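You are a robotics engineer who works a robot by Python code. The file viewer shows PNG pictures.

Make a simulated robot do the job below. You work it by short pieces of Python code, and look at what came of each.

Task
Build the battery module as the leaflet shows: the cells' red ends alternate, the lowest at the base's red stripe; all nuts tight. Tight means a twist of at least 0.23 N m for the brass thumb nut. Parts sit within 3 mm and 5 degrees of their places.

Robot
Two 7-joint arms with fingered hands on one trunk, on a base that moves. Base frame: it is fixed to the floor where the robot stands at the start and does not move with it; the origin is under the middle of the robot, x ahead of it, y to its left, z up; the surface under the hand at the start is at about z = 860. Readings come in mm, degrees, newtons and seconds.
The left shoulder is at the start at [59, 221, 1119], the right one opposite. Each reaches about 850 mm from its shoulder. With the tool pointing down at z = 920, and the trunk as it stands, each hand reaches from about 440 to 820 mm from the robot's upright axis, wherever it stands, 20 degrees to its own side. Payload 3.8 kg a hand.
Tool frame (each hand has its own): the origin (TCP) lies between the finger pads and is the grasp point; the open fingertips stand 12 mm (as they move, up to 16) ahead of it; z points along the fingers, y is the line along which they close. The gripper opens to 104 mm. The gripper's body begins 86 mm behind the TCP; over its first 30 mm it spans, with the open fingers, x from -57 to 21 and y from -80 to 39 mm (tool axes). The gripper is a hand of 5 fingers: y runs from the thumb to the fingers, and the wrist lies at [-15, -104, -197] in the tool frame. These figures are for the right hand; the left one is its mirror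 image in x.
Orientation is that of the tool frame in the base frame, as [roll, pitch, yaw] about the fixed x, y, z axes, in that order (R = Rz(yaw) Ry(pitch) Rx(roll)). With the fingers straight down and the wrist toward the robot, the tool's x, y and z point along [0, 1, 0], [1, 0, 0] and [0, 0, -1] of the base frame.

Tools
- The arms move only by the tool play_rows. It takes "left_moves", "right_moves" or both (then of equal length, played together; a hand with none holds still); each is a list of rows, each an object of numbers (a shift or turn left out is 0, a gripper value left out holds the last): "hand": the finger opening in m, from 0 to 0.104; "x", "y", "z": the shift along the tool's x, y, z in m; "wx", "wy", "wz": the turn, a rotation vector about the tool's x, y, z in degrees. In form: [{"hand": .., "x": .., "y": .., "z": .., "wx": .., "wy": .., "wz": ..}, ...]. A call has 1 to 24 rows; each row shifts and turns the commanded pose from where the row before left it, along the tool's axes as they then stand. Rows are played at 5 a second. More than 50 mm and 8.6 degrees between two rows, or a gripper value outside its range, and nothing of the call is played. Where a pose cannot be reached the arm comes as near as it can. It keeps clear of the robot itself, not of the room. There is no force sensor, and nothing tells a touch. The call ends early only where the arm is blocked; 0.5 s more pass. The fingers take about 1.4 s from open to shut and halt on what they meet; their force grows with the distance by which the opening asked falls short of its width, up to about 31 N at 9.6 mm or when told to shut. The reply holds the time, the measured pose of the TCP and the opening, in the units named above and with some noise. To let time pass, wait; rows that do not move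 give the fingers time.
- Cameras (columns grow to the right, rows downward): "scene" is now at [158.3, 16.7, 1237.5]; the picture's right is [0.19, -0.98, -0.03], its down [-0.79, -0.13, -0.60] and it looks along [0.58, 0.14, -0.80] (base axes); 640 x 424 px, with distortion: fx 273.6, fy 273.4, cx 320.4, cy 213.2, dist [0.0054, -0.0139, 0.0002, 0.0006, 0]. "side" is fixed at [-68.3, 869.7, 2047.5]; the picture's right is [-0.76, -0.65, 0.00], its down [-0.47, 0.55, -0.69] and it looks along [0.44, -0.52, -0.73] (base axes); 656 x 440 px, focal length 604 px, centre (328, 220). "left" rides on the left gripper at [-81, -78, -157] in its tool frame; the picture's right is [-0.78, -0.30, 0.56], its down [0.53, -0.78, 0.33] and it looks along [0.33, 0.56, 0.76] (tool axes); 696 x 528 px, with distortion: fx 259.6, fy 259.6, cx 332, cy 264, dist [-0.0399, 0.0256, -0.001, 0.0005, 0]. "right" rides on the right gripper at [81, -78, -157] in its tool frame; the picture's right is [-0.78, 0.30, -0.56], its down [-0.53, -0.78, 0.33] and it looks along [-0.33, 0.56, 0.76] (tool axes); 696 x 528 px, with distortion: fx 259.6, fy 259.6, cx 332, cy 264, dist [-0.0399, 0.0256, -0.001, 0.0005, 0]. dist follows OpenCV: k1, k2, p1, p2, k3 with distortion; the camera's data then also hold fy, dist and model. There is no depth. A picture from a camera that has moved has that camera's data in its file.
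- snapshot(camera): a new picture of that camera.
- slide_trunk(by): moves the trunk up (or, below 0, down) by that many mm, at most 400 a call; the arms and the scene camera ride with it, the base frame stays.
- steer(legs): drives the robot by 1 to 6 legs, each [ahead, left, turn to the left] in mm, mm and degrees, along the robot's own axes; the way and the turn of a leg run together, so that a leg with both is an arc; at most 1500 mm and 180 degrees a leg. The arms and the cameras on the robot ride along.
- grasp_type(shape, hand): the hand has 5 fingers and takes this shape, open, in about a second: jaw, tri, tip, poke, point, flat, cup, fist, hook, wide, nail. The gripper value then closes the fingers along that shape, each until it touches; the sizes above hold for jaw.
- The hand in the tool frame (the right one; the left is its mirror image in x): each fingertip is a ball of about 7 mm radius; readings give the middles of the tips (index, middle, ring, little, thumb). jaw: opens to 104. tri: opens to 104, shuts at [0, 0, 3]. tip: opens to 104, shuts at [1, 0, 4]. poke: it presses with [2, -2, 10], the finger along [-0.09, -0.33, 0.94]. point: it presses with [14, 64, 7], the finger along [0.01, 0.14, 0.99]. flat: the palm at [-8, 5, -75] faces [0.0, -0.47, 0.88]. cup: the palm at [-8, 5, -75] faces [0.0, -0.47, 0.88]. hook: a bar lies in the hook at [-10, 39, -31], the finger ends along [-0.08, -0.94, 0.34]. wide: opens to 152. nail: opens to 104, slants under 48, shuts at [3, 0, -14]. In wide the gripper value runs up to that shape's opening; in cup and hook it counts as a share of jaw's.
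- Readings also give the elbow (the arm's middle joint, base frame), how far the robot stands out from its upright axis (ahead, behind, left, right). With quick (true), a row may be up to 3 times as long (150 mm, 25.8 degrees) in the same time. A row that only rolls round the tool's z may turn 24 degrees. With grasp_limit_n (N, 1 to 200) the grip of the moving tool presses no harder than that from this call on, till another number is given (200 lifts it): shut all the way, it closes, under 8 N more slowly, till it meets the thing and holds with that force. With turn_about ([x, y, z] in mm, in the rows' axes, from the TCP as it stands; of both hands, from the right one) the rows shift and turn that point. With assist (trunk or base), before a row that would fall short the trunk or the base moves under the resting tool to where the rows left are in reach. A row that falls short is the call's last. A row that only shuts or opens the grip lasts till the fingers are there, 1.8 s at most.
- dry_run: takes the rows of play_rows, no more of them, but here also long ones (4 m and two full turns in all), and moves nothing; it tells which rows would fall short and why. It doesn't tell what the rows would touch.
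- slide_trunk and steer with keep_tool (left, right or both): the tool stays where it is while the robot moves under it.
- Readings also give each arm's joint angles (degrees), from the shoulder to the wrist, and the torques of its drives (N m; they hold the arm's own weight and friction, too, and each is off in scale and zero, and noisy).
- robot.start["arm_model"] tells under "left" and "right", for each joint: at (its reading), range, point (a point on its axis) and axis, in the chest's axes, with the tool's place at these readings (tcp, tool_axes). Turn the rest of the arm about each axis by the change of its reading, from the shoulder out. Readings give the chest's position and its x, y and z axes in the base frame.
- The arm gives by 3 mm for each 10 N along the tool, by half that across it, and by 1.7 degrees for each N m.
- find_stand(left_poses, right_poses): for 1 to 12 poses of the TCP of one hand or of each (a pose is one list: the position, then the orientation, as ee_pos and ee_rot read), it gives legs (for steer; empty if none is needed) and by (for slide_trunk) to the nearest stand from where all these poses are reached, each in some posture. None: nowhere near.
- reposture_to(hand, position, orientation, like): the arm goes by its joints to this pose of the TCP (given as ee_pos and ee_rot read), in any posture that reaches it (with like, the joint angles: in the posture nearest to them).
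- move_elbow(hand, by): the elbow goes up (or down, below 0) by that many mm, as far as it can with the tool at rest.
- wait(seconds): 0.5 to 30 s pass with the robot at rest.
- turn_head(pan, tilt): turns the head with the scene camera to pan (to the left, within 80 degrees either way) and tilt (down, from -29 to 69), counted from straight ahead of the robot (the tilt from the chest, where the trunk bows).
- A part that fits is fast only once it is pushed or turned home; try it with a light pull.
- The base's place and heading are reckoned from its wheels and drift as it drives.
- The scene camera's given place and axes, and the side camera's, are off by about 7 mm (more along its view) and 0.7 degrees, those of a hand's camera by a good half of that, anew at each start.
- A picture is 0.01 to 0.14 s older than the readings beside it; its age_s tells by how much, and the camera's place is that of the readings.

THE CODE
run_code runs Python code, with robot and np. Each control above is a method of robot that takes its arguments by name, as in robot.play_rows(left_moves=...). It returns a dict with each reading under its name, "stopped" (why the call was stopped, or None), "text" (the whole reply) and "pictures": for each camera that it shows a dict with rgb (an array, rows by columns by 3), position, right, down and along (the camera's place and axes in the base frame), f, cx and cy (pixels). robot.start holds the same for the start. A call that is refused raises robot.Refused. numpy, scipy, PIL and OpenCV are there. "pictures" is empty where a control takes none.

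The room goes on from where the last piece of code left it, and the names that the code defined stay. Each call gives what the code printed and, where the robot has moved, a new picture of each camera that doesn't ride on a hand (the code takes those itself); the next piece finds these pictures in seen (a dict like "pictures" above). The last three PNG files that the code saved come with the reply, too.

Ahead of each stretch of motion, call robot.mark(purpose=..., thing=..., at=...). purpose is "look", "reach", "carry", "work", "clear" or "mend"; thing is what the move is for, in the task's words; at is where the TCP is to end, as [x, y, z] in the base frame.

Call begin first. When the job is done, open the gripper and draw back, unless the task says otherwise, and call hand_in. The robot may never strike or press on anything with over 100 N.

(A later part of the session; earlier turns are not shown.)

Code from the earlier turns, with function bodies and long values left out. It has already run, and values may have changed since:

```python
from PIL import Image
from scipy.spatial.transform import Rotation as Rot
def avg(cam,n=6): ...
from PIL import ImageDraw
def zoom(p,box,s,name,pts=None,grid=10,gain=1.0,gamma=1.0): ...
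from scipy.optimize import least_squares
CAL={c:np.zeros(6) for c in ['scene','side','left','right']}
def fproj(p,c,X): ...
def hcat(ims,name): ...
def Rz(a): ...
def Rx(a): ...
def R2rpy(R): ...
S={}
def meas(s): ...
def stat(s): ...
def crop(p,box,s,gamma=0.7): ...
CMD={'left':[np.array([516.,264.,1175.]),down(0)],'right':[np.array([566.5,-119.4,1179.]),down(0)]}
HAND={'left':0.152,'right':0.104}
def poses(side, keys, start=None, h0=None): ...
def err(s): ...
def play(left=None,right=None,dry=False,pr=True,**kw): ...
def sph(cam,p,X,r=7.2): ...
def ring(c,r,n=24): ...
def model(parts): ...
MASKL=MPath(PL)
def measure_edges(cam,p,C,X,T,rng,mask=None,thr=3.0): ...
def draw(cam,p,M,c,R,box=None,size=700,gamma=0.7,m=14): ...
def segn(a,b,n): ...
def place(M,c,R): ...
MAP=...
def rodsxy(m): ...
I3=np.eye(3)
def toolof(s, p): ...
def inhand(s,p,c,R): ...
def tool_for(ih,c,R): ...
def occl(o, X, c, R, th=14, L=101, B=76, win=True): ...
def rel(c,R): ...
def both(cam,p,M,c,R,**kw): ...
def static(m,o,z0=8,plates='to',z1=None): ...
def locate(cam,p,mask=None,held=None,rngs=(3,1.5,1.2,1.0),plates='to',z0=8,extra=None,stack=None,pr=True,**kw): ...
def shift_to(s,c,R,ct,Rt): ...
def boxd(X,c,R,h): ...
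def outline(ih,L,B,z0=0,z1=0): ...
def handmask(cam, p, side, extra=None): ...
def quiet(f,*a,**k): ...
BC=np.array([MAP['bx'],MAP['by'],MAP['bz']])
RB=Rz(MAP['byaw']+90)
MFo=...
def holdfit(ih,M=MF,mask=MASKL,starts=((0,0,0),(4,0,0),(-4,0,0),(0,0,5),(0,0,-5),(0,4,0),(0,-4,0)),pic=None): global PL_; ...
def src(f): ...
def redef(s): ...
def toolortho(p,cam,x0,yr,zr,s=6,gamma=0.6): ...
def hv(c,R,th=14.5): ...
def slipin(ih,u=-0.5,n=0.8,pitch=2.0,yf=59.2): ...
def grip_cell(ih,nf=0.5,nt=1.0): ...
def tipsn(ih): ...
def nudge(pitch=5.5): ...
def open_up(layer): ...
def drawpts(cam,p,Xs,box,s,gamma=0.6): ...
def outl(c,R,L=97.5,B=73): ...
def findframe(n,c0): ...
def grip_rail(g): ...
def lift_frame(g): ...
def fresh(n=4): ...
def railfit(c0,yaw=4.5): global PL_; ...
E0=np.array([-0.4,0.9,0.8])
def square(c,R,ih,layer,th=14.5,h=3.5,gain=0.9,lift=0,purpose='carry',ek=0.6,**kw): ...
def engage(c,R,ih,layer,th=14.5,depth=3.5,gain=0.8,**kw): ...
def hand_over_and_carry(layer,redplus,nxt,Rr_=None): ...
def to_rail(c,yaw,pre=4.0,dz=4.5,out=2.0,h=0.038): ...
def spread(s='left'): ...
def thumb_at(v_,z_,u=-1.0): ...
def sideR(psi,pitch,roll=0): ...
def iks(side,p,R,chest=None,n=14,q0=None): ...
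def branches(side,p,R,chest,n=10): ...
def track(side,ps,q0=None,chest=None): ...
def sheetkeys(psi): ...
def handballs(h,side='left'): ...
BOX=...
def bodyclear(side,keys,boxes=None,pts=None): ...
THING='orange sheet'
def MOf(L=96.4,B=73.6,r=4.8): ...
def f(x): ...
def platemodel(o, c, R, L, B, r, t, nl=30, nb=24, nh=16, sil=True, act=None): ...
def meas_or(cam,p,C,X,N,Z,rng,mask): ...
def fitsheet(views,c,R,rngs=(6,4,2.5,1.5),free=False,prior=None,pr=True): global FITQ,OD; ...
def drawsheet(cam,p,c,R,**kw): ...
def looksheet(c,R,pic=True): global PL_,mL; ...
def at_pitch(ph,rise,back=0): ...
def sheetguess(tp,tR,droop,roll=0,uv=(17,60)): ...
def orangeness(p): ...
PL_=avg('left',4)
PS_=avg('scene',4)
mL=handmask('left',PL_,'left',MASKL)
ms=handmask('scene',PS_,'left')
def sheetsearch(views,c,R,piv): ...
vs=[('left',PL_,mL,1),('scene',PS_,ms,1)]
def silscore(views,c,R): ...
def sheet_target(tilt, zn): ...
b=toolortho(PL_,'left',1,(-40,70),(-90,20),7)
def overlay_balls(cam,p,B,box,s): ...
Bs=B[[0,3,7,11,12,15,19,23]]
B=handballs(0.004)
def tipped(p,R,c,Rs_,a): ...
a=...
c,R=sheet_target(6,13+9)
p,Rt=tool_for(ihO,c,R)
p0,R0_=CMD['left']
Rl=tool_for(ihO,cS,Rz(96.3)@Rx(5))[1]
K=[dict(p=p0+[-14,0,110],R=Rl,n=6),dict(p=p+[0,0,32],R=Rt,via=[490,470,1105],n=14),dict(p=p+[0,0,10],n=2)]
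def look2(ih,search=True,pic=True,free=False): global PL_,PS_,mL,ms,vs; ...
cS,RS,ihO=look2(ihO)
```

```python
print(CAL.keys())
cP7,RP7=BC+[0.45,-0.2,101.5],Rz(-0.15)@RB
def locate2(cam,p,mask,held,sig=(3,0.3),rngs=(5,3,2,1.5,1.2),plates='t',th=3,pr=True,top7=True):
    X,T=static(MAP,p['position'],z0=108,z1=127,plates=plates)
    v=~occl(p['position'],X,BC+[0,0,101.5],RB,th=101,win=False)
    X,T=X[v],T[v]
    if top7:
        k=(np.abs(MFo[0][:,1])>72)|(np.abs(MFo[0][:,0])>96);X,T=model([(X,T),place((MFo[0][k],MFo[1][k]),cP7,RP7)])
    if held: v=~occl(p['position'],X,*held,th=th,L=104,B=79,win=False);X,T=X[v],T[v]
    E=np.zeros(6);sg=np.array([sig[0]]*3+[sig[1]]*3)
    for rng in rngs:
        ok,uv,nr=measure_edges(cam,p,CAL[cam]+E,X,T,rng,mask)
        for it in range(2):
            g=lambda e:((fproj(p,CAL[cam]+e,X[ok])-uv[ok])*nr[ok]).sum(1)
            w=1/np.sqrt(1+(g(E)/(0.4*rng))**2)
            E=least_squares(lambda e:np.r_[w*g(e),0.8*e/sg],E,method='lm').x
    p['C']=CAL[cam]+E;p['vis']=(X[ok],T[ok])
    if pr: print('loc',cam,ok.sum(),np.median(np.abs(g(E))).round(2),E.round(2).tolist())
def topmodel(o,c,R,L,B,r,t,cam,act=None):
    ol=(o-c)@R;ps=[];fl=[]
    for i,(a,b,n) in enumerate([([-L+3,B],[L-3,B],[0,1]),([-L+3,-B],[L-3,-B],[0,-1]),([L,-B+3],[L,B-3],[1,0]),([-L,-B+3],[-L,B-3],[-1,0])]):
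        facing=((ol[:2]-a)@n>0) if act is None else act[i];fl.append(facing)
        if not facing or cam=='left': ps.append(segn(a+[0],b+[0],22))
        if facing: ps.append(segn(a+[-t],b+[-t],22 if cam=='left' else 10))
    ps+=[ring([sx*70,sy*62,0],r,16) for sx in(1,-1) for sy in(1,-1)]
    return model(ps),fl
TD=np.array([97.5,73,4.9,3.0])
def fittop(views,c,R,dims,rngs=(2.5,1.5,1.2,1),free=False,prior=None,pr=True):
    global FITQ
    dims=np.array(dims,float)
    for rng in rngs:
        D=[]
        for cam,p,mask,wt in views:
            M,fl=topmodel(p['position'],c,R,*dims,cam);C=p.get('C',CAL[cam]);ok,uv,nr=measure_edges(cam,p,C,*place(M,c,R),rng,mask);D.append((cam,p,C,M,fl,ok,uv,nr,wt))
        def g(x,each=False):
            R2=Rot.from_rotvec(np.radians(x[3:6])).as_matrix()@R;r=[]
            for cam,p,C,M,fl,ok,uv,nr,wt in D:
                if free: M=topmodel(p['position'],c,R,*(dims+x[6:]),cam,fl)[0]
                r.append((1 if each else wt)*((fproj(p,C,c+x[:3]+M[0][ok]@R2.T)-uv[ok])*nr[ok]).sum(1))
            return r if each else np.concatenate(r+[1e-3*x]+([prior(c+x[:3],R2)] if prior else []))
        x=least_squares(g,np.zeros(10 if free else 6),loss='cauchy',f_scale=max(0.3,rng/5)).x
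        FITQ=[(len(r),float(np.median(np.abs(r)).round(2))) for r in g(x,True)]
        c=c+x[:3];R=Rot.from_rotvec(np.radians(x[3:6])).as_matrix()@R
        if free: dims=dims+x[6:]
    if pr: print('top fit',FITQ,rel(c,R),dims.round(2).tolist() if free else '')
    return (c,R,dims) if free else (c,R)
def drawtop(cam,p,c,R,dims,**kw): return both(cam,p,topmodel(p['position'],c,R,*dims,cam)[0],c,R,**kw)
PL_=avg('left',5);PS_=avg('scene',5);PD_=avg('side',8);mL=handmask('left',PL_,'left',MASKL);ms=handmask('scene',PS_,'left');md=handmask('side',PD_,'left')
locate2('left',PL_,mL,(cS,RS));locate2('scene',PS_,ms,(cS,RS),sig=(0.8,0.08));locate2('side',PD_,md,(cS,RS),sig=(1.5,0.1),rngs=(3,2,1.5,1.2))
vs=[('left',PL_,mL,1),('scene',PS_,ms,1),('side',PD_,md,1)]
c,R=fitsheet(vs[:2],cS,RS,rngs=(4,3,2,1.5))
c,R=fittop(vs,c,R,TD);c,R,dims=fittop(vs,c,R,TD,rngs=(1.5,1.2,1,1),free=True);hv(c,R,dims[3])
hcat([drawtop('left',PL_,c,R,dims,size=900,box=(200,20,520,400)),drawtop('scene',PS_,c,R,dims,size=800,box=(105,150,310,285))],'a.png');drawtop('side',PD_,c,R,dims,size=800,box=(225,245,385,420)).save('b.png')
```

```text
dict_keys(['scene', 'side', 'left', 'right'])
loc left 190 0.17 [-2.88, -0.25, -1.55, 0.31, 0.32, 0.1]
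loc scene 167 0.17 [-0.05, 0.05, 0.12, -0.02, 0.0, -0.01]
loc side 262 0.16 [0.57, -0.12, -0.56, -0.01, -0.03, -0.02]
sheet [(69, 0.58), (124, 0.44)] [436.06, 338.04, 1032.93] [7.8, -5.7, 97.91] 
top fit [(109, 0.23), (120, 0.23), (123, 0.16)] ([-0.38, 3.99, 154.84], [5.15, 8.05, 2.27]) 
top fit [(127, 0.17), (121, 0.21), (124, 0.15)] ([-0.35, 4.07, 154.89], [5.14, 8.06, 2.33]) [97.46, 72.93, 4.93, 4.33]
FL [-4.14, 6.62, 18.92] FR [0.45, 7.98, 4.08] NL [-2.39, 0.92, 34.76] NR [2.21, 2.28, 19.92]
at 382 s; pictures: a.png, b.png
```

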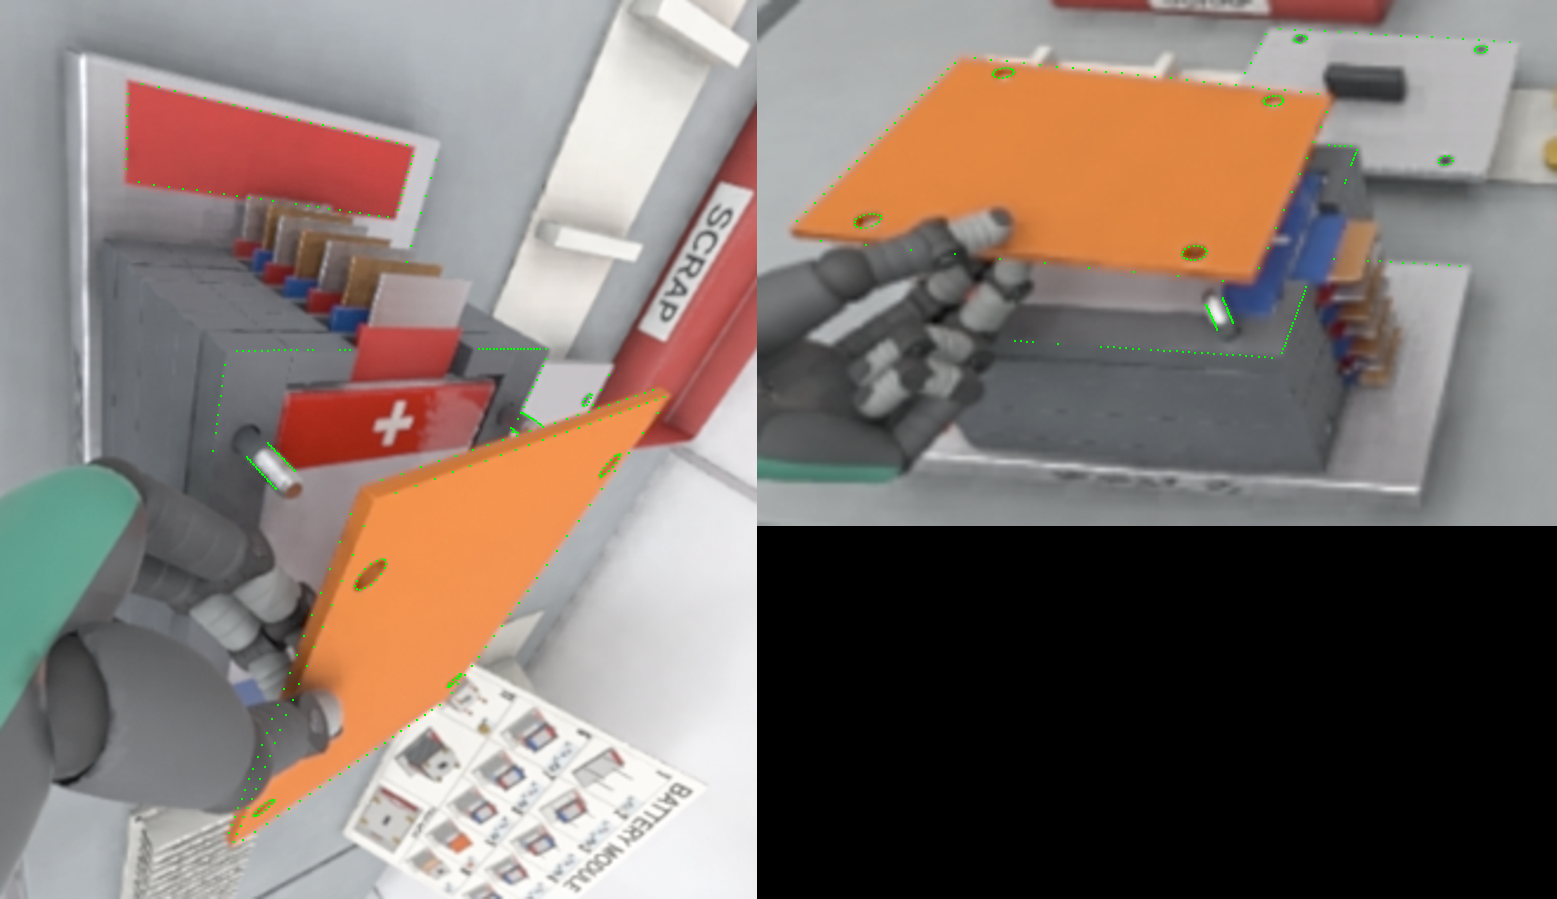

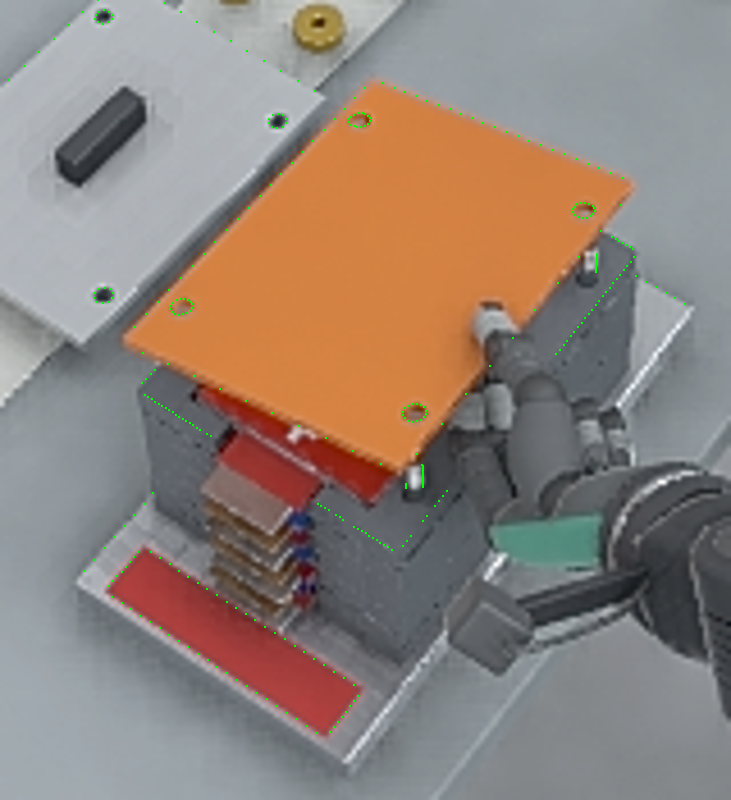

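```python
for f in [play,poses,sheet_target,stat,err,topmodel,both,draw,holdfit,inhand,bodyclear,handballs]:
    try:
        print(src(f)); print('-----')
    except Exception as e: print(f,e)
np.set_printoptions(precision=2,suppress=True,linewidth=200)
print(CMD,HAND,E0)
print(S['text'][:1500] if 'text' in S else S.keys())
```

```text
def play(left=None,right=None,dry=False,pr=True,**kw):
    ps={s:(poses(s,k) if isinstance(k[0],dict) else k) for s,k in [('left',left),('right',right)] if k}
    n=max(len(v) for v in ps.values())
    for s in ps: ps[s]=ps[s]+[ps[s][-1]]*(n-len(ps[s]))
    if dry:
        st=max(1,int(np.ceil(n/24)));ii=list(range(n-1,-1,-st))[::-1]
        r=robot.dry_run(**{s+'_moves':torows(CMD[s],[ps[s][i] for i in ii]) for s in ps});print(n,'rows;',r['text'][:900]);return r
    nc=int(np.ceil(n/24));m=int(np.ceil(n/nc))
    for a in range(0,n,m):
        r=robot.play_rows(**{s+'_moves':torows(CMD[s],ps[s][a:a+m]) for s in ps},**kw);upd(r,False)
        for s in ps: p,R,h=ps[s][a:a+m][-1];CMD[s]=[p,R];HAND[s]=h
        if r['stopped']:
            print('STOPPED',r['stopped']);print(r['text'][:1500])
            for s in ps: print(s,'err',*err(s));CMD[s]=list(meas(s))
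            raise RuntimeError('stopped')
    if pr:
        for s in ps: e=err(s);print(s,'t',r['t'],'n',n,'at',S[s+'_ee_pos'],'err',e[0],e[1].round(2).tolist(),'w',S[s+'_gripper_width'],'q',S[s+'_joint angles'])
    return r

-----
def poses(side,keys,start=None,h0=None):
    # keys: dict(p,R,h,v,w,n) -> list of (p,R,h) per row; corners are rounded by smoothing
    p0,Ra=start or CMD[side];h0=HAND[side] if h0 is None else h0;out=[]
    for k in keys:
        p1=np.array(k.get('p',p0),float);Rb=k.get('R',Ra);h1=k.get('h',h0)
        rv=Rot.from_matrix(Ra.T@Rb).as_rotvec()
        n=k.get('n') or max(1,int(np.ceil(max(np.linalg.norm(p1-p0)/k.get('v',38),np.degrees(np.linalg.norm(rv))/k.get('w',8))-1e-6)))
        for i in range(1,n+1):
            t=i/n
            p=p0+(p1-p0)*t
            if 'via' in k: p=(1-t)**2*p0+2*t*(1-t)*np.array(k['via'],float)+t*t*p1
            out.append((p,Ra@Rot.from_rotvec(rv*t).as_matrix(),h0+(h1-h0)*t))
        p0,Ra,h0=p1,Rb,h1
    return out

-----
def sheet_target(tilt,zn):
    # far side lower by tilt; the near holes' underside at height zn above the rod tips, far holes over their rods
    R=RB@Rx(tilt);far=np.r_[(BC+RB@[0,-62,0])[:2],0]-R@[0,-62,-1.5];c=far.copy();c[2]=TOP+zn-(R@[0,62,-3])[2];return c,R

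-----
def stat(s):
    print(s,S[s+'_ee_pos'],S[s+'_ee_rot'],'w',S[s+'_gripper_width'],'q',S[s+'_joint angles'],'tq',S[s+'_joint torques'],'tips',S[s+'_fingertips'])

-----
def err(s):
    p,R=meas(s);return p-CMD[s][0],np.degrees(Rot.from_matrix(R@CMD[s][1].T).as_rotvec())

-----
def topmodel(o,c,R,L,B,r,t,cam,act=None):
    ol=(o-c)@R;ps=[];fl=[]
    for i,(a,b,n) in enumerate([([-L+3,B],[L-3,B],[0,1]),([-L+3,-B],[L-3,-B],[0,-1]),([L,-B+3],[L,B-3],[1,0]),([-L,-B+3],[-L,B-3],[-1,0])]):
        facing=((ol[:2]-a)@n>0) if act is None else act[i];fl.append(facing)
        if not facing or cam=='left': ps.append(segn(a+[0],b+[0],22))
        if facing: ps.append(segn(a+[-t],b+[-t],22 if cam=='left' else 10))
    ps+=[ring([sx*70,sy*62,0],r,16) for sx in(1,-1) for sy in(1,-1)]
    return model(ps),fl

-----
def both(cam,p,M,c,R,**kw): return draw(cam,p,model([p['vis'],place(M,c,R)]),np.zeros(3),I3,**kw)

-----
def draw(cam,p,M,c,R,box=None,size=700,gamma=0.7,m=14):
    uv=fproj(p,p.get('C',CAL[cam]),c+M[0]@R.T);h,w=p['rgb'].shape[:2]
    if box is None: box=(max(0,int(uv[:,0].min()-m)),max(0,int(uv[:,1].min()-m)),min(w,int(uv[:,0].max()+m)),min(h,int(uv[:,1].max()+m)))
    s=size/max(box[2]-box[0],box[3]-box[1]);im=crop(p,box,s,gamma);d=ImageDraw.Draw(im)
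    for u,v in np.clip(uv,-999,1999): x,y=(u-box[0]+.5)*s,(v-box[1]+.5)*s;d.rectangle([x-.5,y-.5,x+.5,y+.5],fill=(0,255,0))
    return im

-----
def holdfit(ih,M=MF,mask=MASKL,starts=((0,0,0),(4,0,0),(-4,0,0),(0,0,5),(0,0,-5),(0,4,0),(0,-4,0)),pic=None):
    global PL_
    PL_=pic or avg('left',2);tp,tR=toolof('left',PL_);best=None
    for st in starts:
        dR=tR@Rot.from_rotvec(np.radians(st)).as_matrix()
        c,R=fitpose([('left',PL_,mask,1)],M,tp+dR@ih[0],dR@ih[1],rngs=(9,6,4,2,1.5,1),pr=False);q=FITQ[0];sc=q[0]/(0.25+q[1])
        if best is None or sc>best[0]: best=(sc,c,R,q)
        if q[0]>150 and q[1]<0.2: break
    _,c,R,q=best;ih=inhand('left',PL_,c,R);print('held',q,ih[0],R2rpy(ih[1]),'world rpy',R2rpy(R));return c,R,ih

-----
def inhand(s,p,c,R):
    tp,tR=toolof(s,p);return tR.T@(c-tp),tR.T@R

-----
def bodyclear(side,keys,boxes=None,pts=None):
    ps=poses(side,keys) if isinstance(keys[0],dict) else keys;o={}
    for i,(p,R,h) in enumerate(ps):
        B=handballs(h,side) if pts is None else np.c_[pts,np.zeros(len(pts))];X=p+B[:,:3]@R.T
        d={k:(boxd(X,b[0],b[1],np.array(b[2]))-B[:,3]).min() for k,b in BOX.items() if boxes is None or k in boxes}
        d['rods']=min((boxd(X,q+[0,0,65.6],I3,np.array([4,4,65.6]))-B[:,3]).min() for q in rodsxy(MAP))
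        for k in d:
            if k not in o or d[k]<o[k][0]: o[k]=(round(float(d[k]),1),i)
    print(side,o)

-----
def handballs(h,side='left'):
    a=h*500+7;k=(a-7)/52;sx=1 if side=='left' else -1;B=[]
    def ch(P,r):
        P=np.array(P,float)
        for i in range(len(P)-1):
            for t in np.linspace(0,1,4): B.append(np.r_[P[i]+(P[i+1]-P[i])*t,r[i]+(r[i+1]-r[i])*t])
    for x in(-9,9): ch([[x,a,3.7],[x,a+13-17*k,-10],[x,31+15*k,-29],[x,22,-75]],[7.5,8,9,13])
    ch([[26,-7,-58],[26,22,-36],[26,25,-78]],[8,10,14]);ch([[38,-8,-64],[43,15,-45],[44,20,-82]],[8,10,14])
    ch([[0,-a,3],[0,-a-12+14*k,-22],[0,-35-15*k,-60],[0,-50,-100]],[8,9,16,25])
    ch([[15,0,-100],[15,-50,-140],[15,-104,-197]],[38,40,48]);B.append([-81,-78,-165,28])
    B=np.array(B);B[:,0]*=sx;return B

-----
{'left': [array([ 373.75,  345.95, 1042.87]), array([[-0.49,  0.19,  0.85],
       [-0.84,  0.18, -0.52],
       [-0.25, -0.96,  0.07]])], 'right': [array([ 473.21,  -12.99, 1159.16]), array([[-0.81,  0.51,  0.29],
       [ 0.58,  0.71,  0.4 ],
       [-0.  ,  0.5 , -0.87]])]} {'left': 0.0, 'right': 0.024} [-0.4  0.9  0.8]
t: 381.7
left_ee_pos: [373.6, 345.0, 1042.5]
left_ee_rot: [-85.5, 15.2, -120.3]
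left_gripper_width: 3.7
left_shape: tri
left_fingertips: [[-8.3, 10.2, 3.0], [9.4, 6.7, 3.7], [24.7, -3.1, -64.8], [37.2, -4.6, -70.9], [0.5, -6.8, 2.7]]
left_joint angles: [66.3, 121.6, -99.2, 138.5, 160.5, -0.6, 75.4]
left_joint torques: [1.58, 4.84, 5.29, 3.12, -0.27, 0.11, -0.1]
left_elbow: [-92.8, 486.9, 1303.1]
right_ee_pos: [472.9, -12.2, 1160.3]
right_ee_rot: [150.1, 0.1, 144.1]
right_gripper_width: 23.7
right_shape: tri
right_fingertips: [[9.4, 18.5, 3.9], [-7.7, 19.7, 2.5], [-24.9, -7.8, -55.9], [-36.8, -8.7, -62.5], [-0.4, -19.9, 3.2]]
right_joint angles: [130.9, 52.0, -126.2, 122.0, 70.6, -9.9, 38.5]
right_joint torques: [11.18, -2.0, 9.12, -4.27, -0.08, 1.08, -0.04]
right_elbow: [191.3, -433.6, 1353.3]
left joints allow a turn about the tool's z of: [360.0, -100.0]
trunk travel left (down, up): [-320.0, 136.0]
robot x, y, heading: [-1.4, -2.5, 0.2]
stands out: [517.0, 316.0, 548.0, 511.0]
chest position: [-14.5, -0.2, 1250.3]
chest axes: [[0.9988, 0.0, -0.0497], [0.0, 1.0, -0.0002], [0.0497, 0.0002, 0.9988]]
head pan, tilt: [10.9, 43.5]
at 382 s; pictures: none, as the robot has not moved
```

```python
PL_=avg('left',4);PS_=avg('scene',4);PD_=avg('side',4)
from PIL import Image
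Image.fromarray(PL_['rgb']).resize((1392,1056),Image.BICUBIC).save('a.png')
Image.fromarray(PS_['rgb']).resize((1280,848),Image.BICUBIC).save('b.png')
Image.fromarray(PD_['rgb']).resize((1312,880),Image.BICUBIC).save('c.png')
print(c,R,dims)
```

```text
[ 436.65  339.23 1033.59] [[-0.14 -0.98  0.14]
 [ 0.98 -0.15 -0.09]
 [ 0.11  0.13  0.99]] [97.46 72.93  4.93  4.33]
at 382 s; pictures: a.png, b.png, c.png
```

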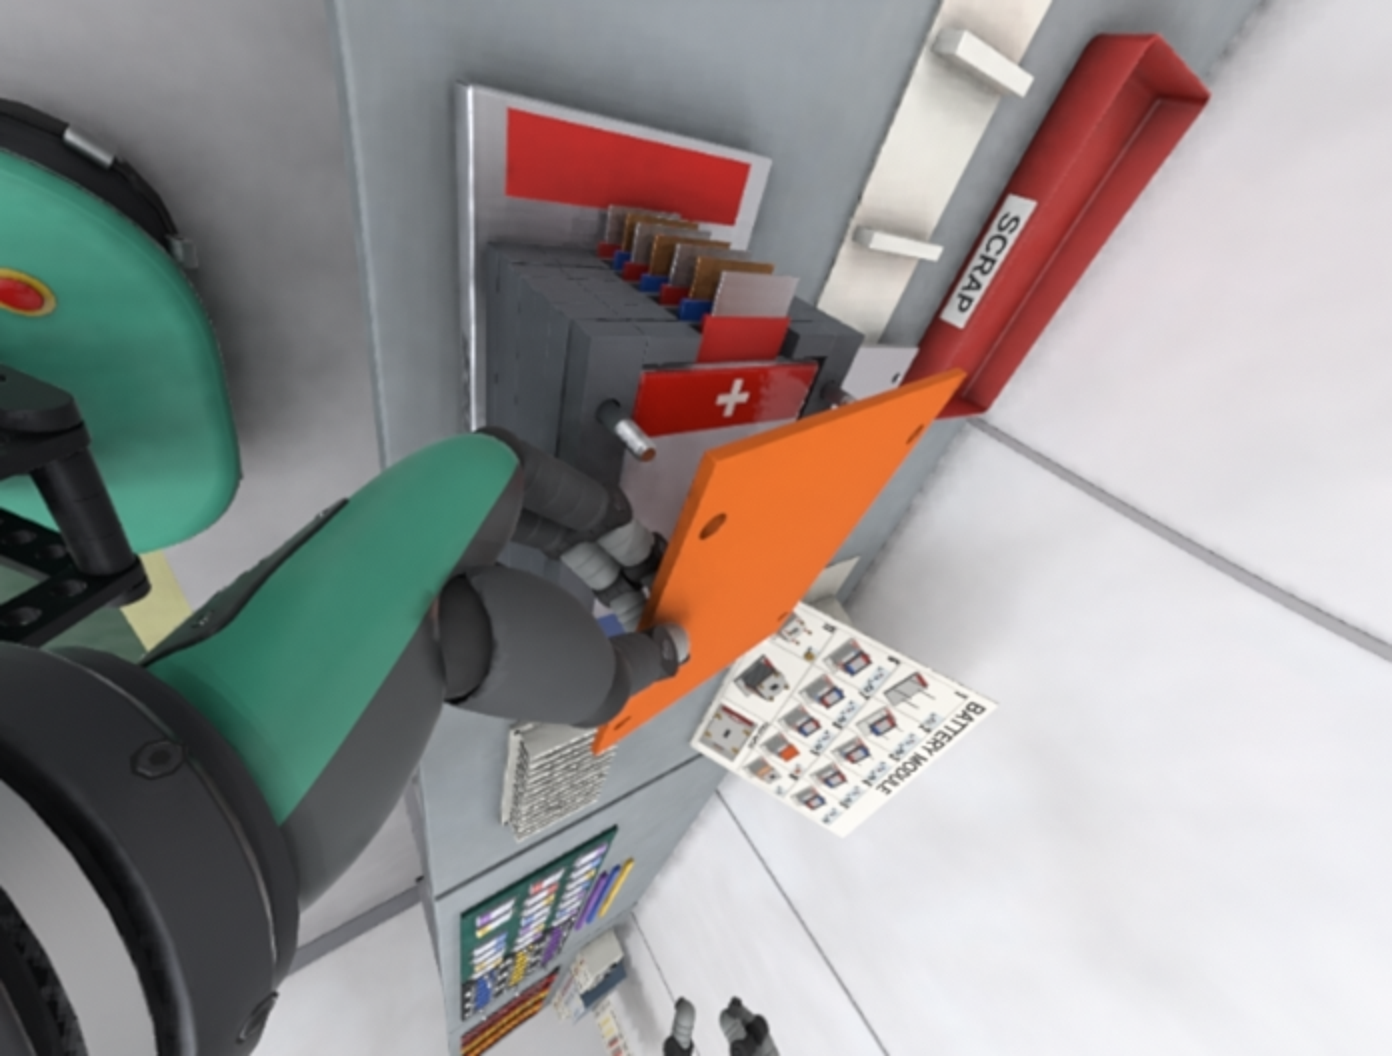

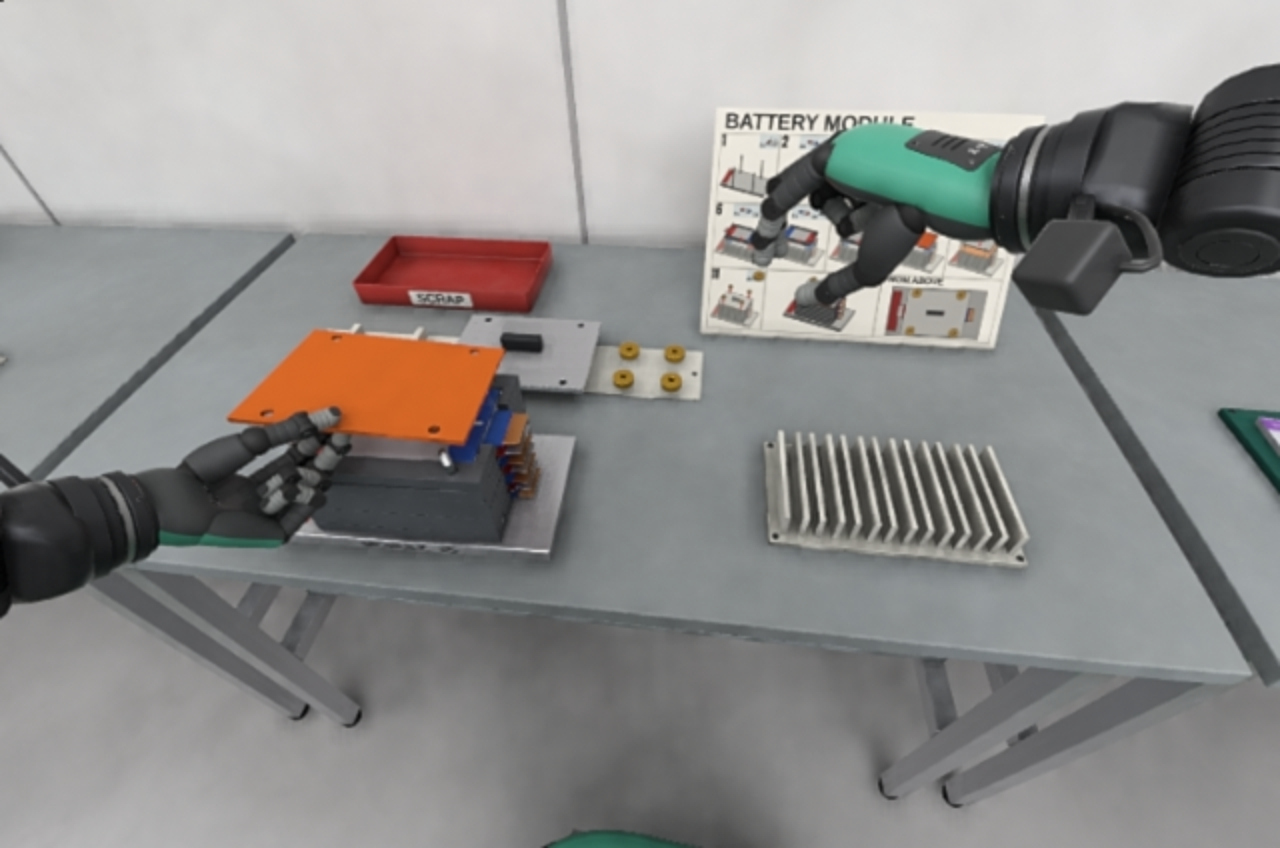

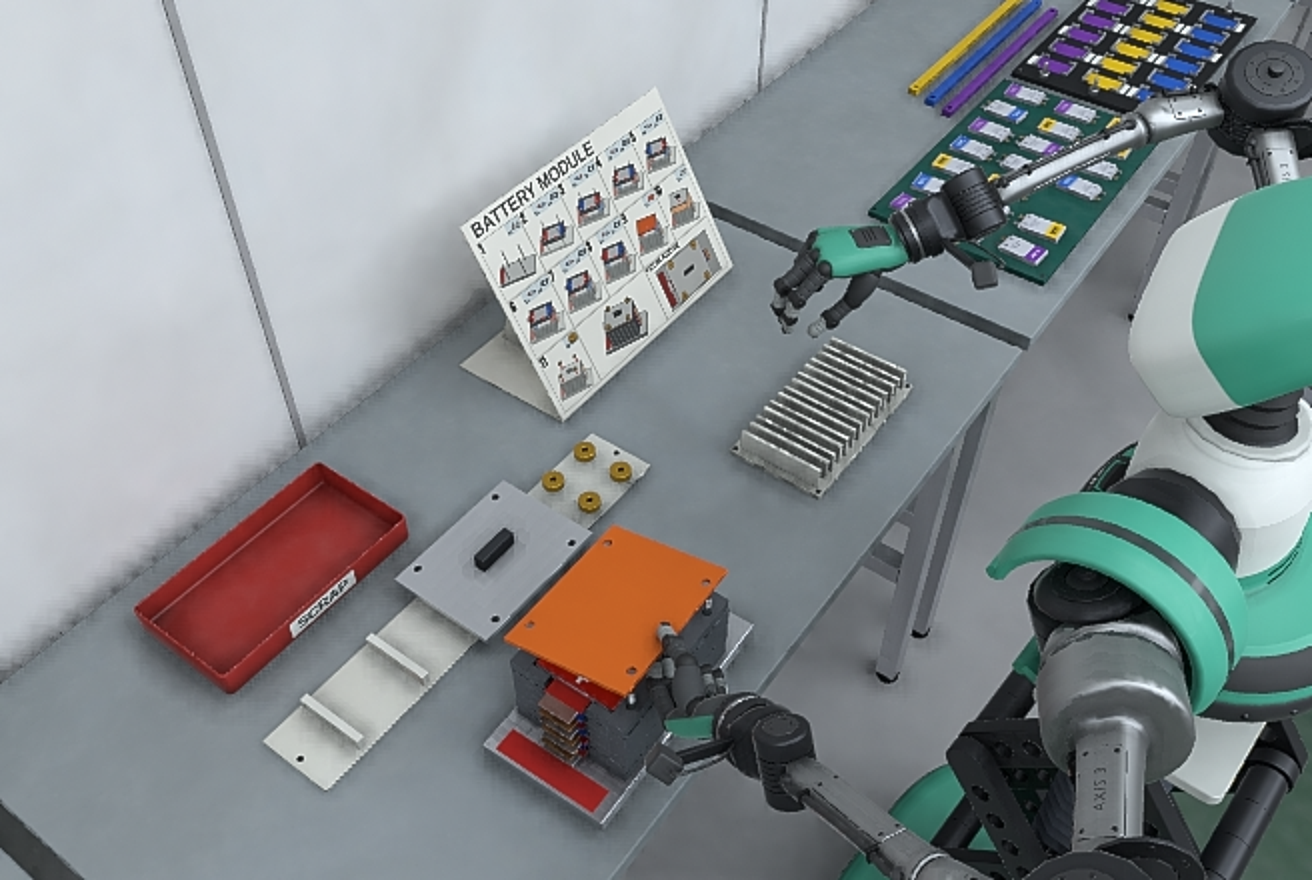

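```python
TD=np.array([97.5,73,4.9,4.2]);TS=4.2
redef('''
def starget(tilt,zf):
    R=RB@Rx(tilt);far=np.r_[(BC+RB@[0,-62,0])[:2],TOP+zf];return far-R@[0,-62,-TS],R
def checks(c,R,coarse=True,pic=True,n=3,plates='t'):
    global PL_,PS_,PD_,vs
    PL_=avg('left',n);PS_=avg('scene',n);PD_=avg('side',n);vs=[]
    for cam,p,sig,wt in(('left',PL_,(3,0.3),1),('scene',PS_,(0.8,0.08),1),('side',PD_,(1.5,0.1),0.7)):
        m=handmask(cam,p,'left',MASKL if cam=='left' else None);locate2(cam,p,m,(c,R),sig=sig,plates=plates);vs.append((cam,p,m,wt))
    if coarse: c,R=fitsheet(vs[:2],c,R)
    c,R=fittop(vs,c,R,TD);H=hv(c,R,TS)
    if pic: hcat([drawtop(cam,p,c,R,TD,size=560) for cam,p,m,wt in vs],'a.png')
    return c,R,H
def moved(c,R,old,new=None):
    new=new or meas('left');dR=new[1]@old[1].T;return new[0]+dR@(c-old[0]),dR@R
''')
c,R,H=checks(c,R)
ct,Rt=starget(7,3.5);hv(ct,Rt,TS)
p1,R1=shift_to('left',c,R,ct,Rt);print(p1,R2rpy(R1))
play([dict(p=p1,R=R1,n=3)],dry=True)
bodyclear('left',[dict(p=p1,R=R1,n=3)]);print(BOX.keys())
```

```text
loc left 178 0.19 [-2.96, -0.21, -1.5, 0.31, 0.32, 0.12]
loc scene 169 0.17 [-0.04, 0.05, 0.12, -0.02, 0.0, -0.02]
loc side 261 0.16 [0.54, -0.09, -0.53, -0.01, -0.03, -0.03]
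sheet [(67, 0.57), (124, 0.4)] [435.64, 337.89, 1033.08] [7.83, -5.64, 97.75] 
top fit [(129, 0.19), (120, 0.19), (123, 0.15)] ([-0.36, 4.0, 154.85], [5.12, 8.04, 2.31]) 
FL [-4.1, 6.51, 19.0] FR [0.44, 7.85, 4.2] NL [-2.36, 0.86, 34.81] NR [2.19, 2.21, 20.02] 
FL [-0.0, -0.0, 3.5] FR [-0.0, 0.0, 3.5] NL [0.92, 0.1, 18.61] NR [0.92, 0.1, 18.61] 
[ 375.2   345.05 1032.38] [ -81.67   10.09 -121.2 ]
3 rows; every row is in reach
left fingertips at the last pose, as now bent (base frame): [[383.0, 351.0, 1024.0], [375.0, 336.0, 1025.0], [307.0, 359.0, 1023.0], [295.0, 352.0, 1021.0], [375.0, 344.0, 1040.0]]
left {'module': (9.3, 2), 'tabs': (40.1, 2), 'base': (108.8, 2), 'plate': (240.5, 2), 'handle': (291.1, 2), 'table': (123.8, 2), 'sheet': (247.4, 2), 'pad': (265.1, 2), 'rods': (11.7, 2)}
dict_keys(['module', 'tabs', 'base', 'plate', 'handle', 'table', 'sheet', 'pad'])
at 382 s; pictures: scene, side, a.png
```

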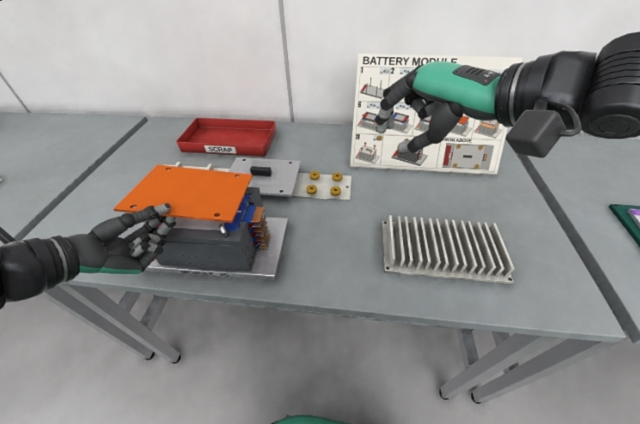

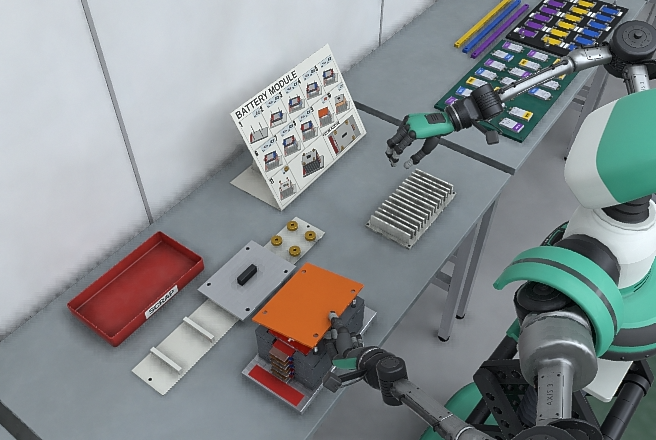

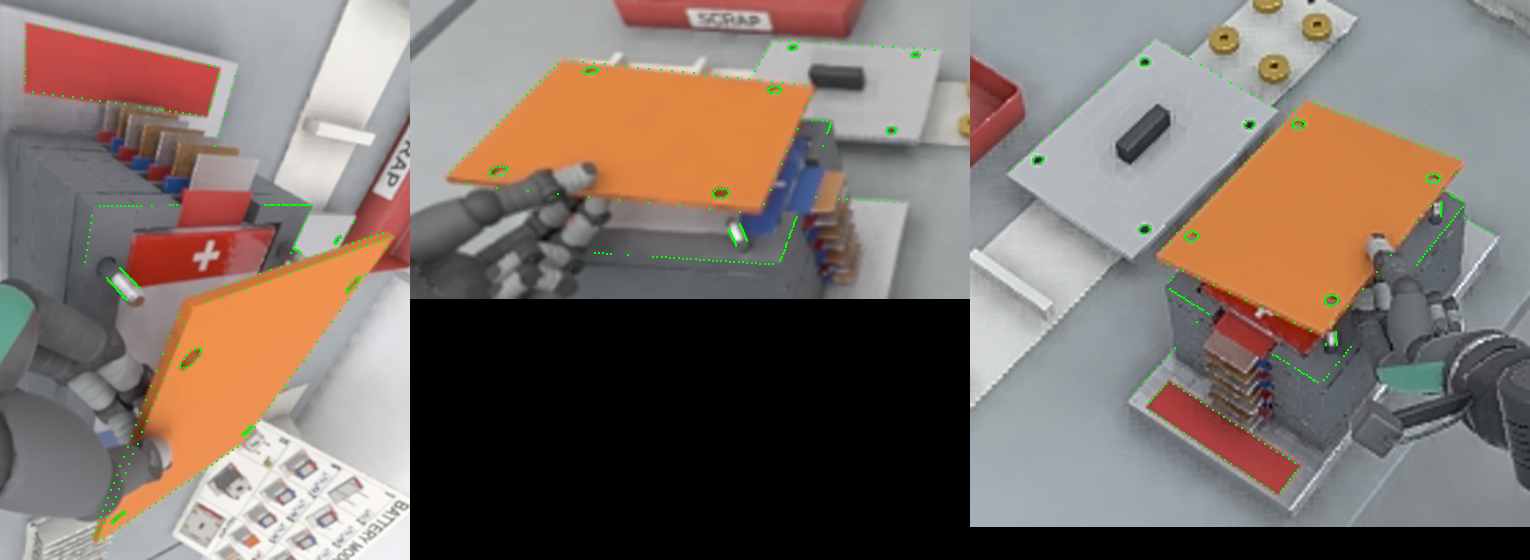

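```python
ct,Rt=starget(6.5,4.5);p1,R1=shift_to('left',c,R,ct,Rt);old=meas('left')
robot.mark(purpose='carry',thing=THING,at=p1.round().tolist())
play([dict(p=p1,R=R1,n=3)])
c,R=moved(c,R,old);c,R,H=checks(c,R);stat('left')
```

```text
left t 382.8 n 3 at [374.5, 344.5, 1032.1] err [-0.54 -0.53 -0.21] [0.02, 0.03, 0.04] w 3.8 q [81.9, 121.3, -113.6, 134.2, 154.0, -7.8, 79.8]
loc left 170 0.19 [-2.13, -0.72, -1.15, 0.28, 0.33, -0.03]
loc scene 175 0.18 [0.06, 0.13, -0.06, -0.0, -0.0, -0.01]
loc side 241 0.13 [0.58, -0.27, -0.8, -0.02, -0.02, -0.01]
sheet [(66, 0.68), (119, 0.43)] [437.14, 333.77, 1024.93] [7.37, 0.82, 96.1] 
top fit [(127, 0.24), (123, 0.26), (125, 0.13)] ([1.23, 0.3, 146.93], [-1.11, 6.88, 0.46]) 
FL [-0.37, 0.58, 3.61] FR [0.81, 0.71, 4.49] NL [0.64, -0.27, 18.63] NR [1.82, -0.14, 19.51] 
left [374.5, 344.5, 1032.1] [-81.3, 10.4, -121.1] w 3.8 q [81.9, 121.3, -113.6, 134.2, 154.0, -7.8, 79.8] tq [2.1, 2.25, 5.63, 3.97, -0.16, 0.1, -0.17] tips [[-8.3, 10.2, 3.0], [9.4, 6.7, 3.7], [24.7, -3.1, -64.8], [37.2, -4.6, -70.9], [-0.6, -6.8, 2.8]]
at 383 s; pictures: scene, side, a.png
```

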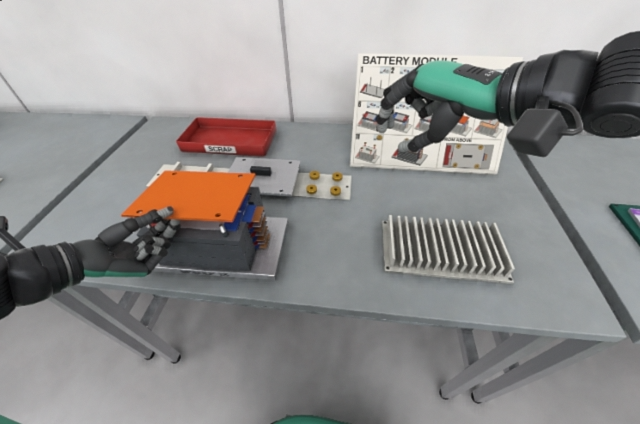

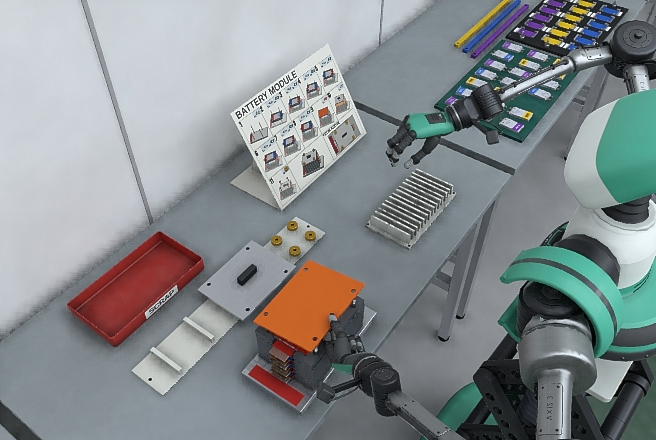

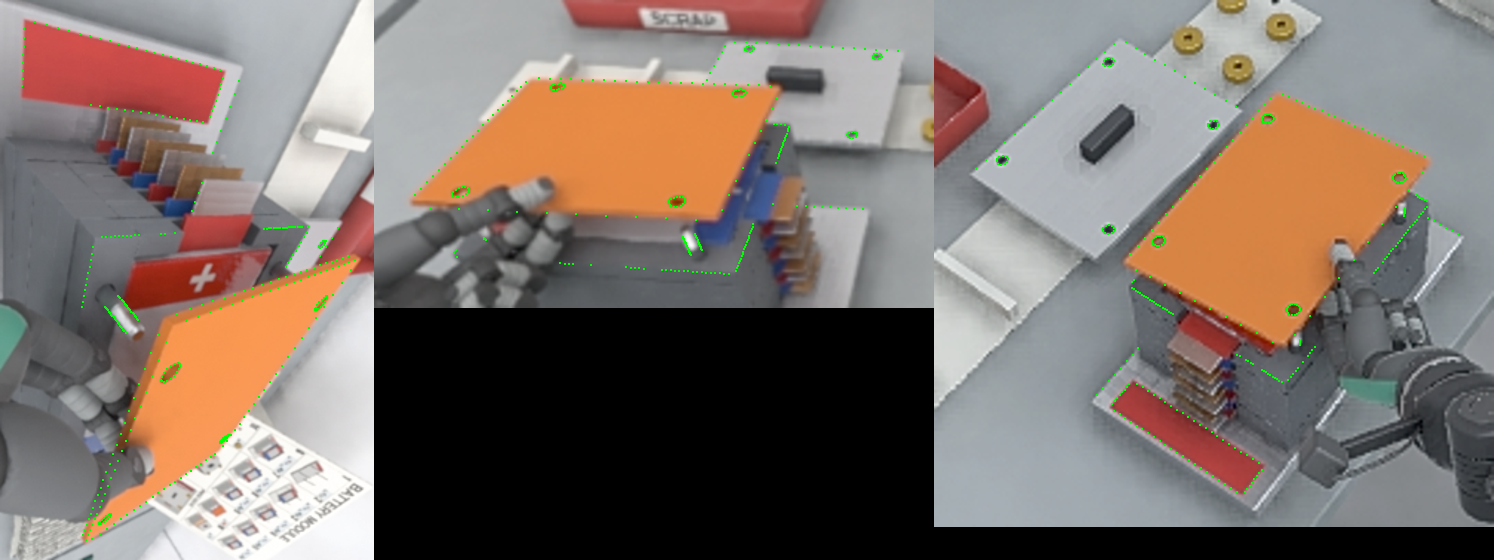

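```python
ct,Rt=starget(6.9,3.0);p1,R1=shift_to('left',c,R,ct,Rt);p0,Ra=CMD['left'];old=meas('left')
Rr=Ra@Rot.from_rotvec(0.85*Rot.from_matrix(Ra.T@R1).as_rotvec()).as_matrix();p=p0+0.85*(p1-p0);print(p-p0)
K=[dict(p=p,R=Rr,n=1),dict(p=p-[0,0,0.5],n=1),dict(p=p-[0,0,7.0],n=3)]
bodyclear('left',K,boxes=['module'])
robot.mark(purpose='carry',thing=THING,at=K[-1]['p'].round().tolist())
play(K)
c,R=moved(c,R,old);c,R,H=checks(c,R);stat('left')
```

```text
[-0.17  0.24 -0.91]
left {'module': (2.5, 4), 'rods': (11.1, 0)}
left t 384.2 n 5 at [373.9, 346.2, 1025.3] err [-0.97  0.92  0.9 ] [-0.14, -0.28, 0.01] w 4.3 q [87.7, 121.6, -119.4, 132.7, 146.3, -9.2, 84.5]
loc left 176 0.23 [-2.87, -0.4, -1.22, 0.3, 0.29, 0.13]
loc scene 178 0.19 [0.12, -0.04, 0.26, -0.03, -0.0, -0.02]
loc side 229 0.12 [0.45, -0.22, -0.62, -0.01, -0.02, -0.01]
sheet [(70, 0.37), (116, 0.23)] [436.5, 334.68, 1018.75] [6.26, 0.4, 95.21] 
top fit [(127, 0.27), (122, 0.14), (125, 0.15)] ([0.48, -0.01, 141.11], [-0.88, 6.26, -0.66]) 
FL [0.5, -0.75, -1.39] FR [-1.07, -0.91, -0.77] NL [1.11, 0.77, 12.26] NR [-0.46, 0.62, 12.88] 
left [373.9, 346.2, 1025.3] [-81.1, 10.7, -121.5] w 4.3 q [87.7, 121.6, -119.4, 132.7, 146.3, -9.2, 84.5] tq [1.89, 1.39, 5.85, 4.39, -0.12, 0.2, -0.17] tips [[-8.3, 10.2, 3.0], [9.4, 6.7, 3.7], [24.7, -3.1, -64.8], [37.2, -4.6, -70.9], [-0.3, -6.8, 2.6]]
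at 384 s; pictures: scene, side, a.png
```

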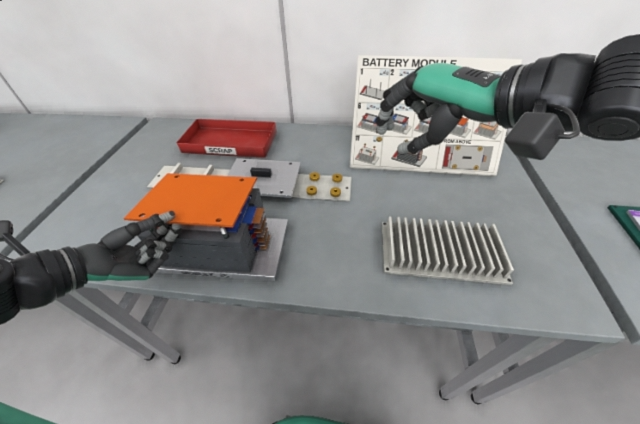

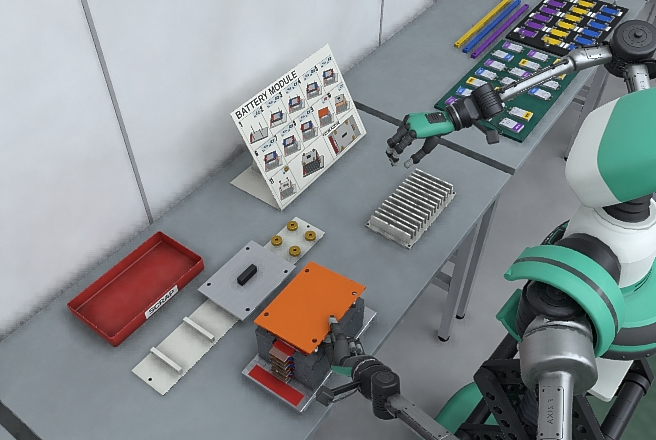

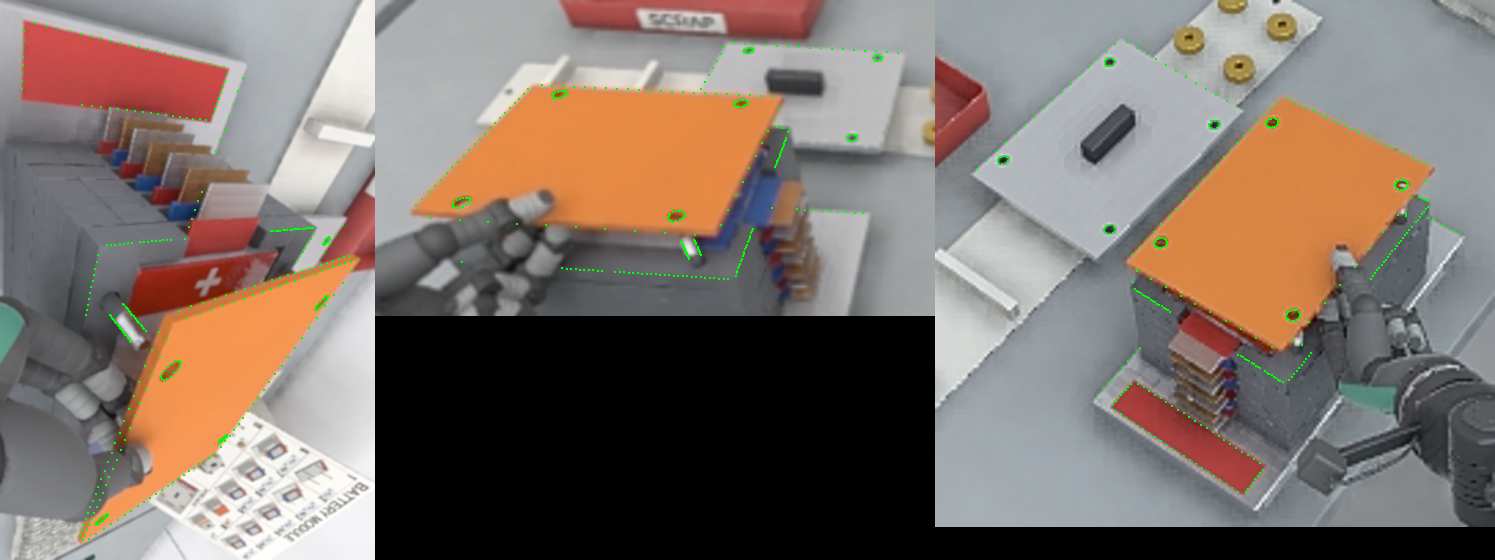

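```python
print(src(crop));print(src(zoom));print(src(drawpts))
PS8=avg('scene',10);PS8['C']=PS_['C'];PD8=avg('side',10);PD8['C']=PD_['C'];PL8=avg('left',6);PL8['C']=PL_['C']
redef('''
def holepics(c,R,views,r=4.9,half=9,s=14,name='b.png',zt=None):
    rows=[]
    for cam,p in views:
        ims=[]
        for sx,sy in((1,-1),(-1,-1),(1,1),(-1,1)):
            h=c+R@[sx*70,sy*62,0];uv=fproj(p,p['C'],h[None])[0];u,v=int(round(uv[0])),int(round(uv[1]));hf=half*(2 if cam=='left' else 1);sc=s/(2 if cam=='left' else 1)
            box=(u-hf,v-hf,u+hf+1,v+hf+1);im=crop(p,box,sc,0.8);d=ImageDraw.Draw(im)
            q=BC+RB@[sx*70,sy*62,TOP-BC[2]]
            for P,col in((c+ring([sx*70,sy*62,0],r,24)[0]@R.T,(0,255,0)),(ring(q,3.5,24)[0],(0,255,255))):
                for a,b in fproj(p,p['C'],P): x,y=(a-box[0]+.5)*sc,(b-box[1]+.5)*sc;d.rectangle([x-.5,y-.5,x+.5,y+.5],fill=col)
            ims.append(im.resize((280,280)))
        rows.append(np.hstack([np.array(i) for i in ims]))
    Image.fromarray(np.vstack(rows)).save(name)
''')
holepics(c,R,[('scene',PS8),('side',PD8),('left',PL8)])
```

```text
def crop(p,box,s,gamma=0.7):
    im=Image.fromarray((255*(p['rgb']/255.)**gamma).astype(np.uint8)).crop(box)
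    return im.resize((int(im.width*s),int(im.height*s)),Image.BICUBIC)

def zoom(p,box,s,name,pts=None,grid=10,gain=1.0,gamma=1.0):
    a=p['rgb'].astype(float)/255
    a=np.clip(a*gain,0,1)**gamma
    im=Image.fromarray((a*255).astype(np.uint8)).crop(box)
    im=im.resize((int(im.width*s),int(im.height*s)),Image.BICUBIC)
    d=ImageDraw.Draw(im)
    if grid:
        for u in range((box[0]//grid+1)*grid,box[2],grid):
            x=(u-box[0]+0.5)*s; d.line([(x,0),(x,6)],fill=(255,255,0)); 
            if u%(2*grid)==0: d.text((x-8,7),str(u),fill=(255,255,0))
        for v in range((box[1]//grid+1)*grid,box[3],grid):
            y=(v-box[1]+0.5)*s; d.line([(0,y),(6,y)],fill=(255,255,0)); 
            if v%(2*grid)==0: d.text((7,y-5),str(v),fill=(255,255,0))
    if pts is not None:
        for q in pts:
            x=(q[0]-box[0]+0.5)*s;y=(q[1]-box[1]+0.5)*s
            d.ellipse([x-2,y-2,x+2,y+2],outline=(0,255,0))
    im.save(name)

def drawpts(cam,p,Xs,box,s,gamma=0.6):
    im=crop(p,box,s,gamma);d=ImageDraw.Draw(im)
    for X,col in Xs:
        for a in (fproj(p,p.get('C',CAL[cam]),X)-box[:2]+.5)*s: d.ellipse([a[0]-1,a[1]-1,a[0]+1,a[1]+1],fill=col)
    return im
at 384 s; pictures: b.png
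```

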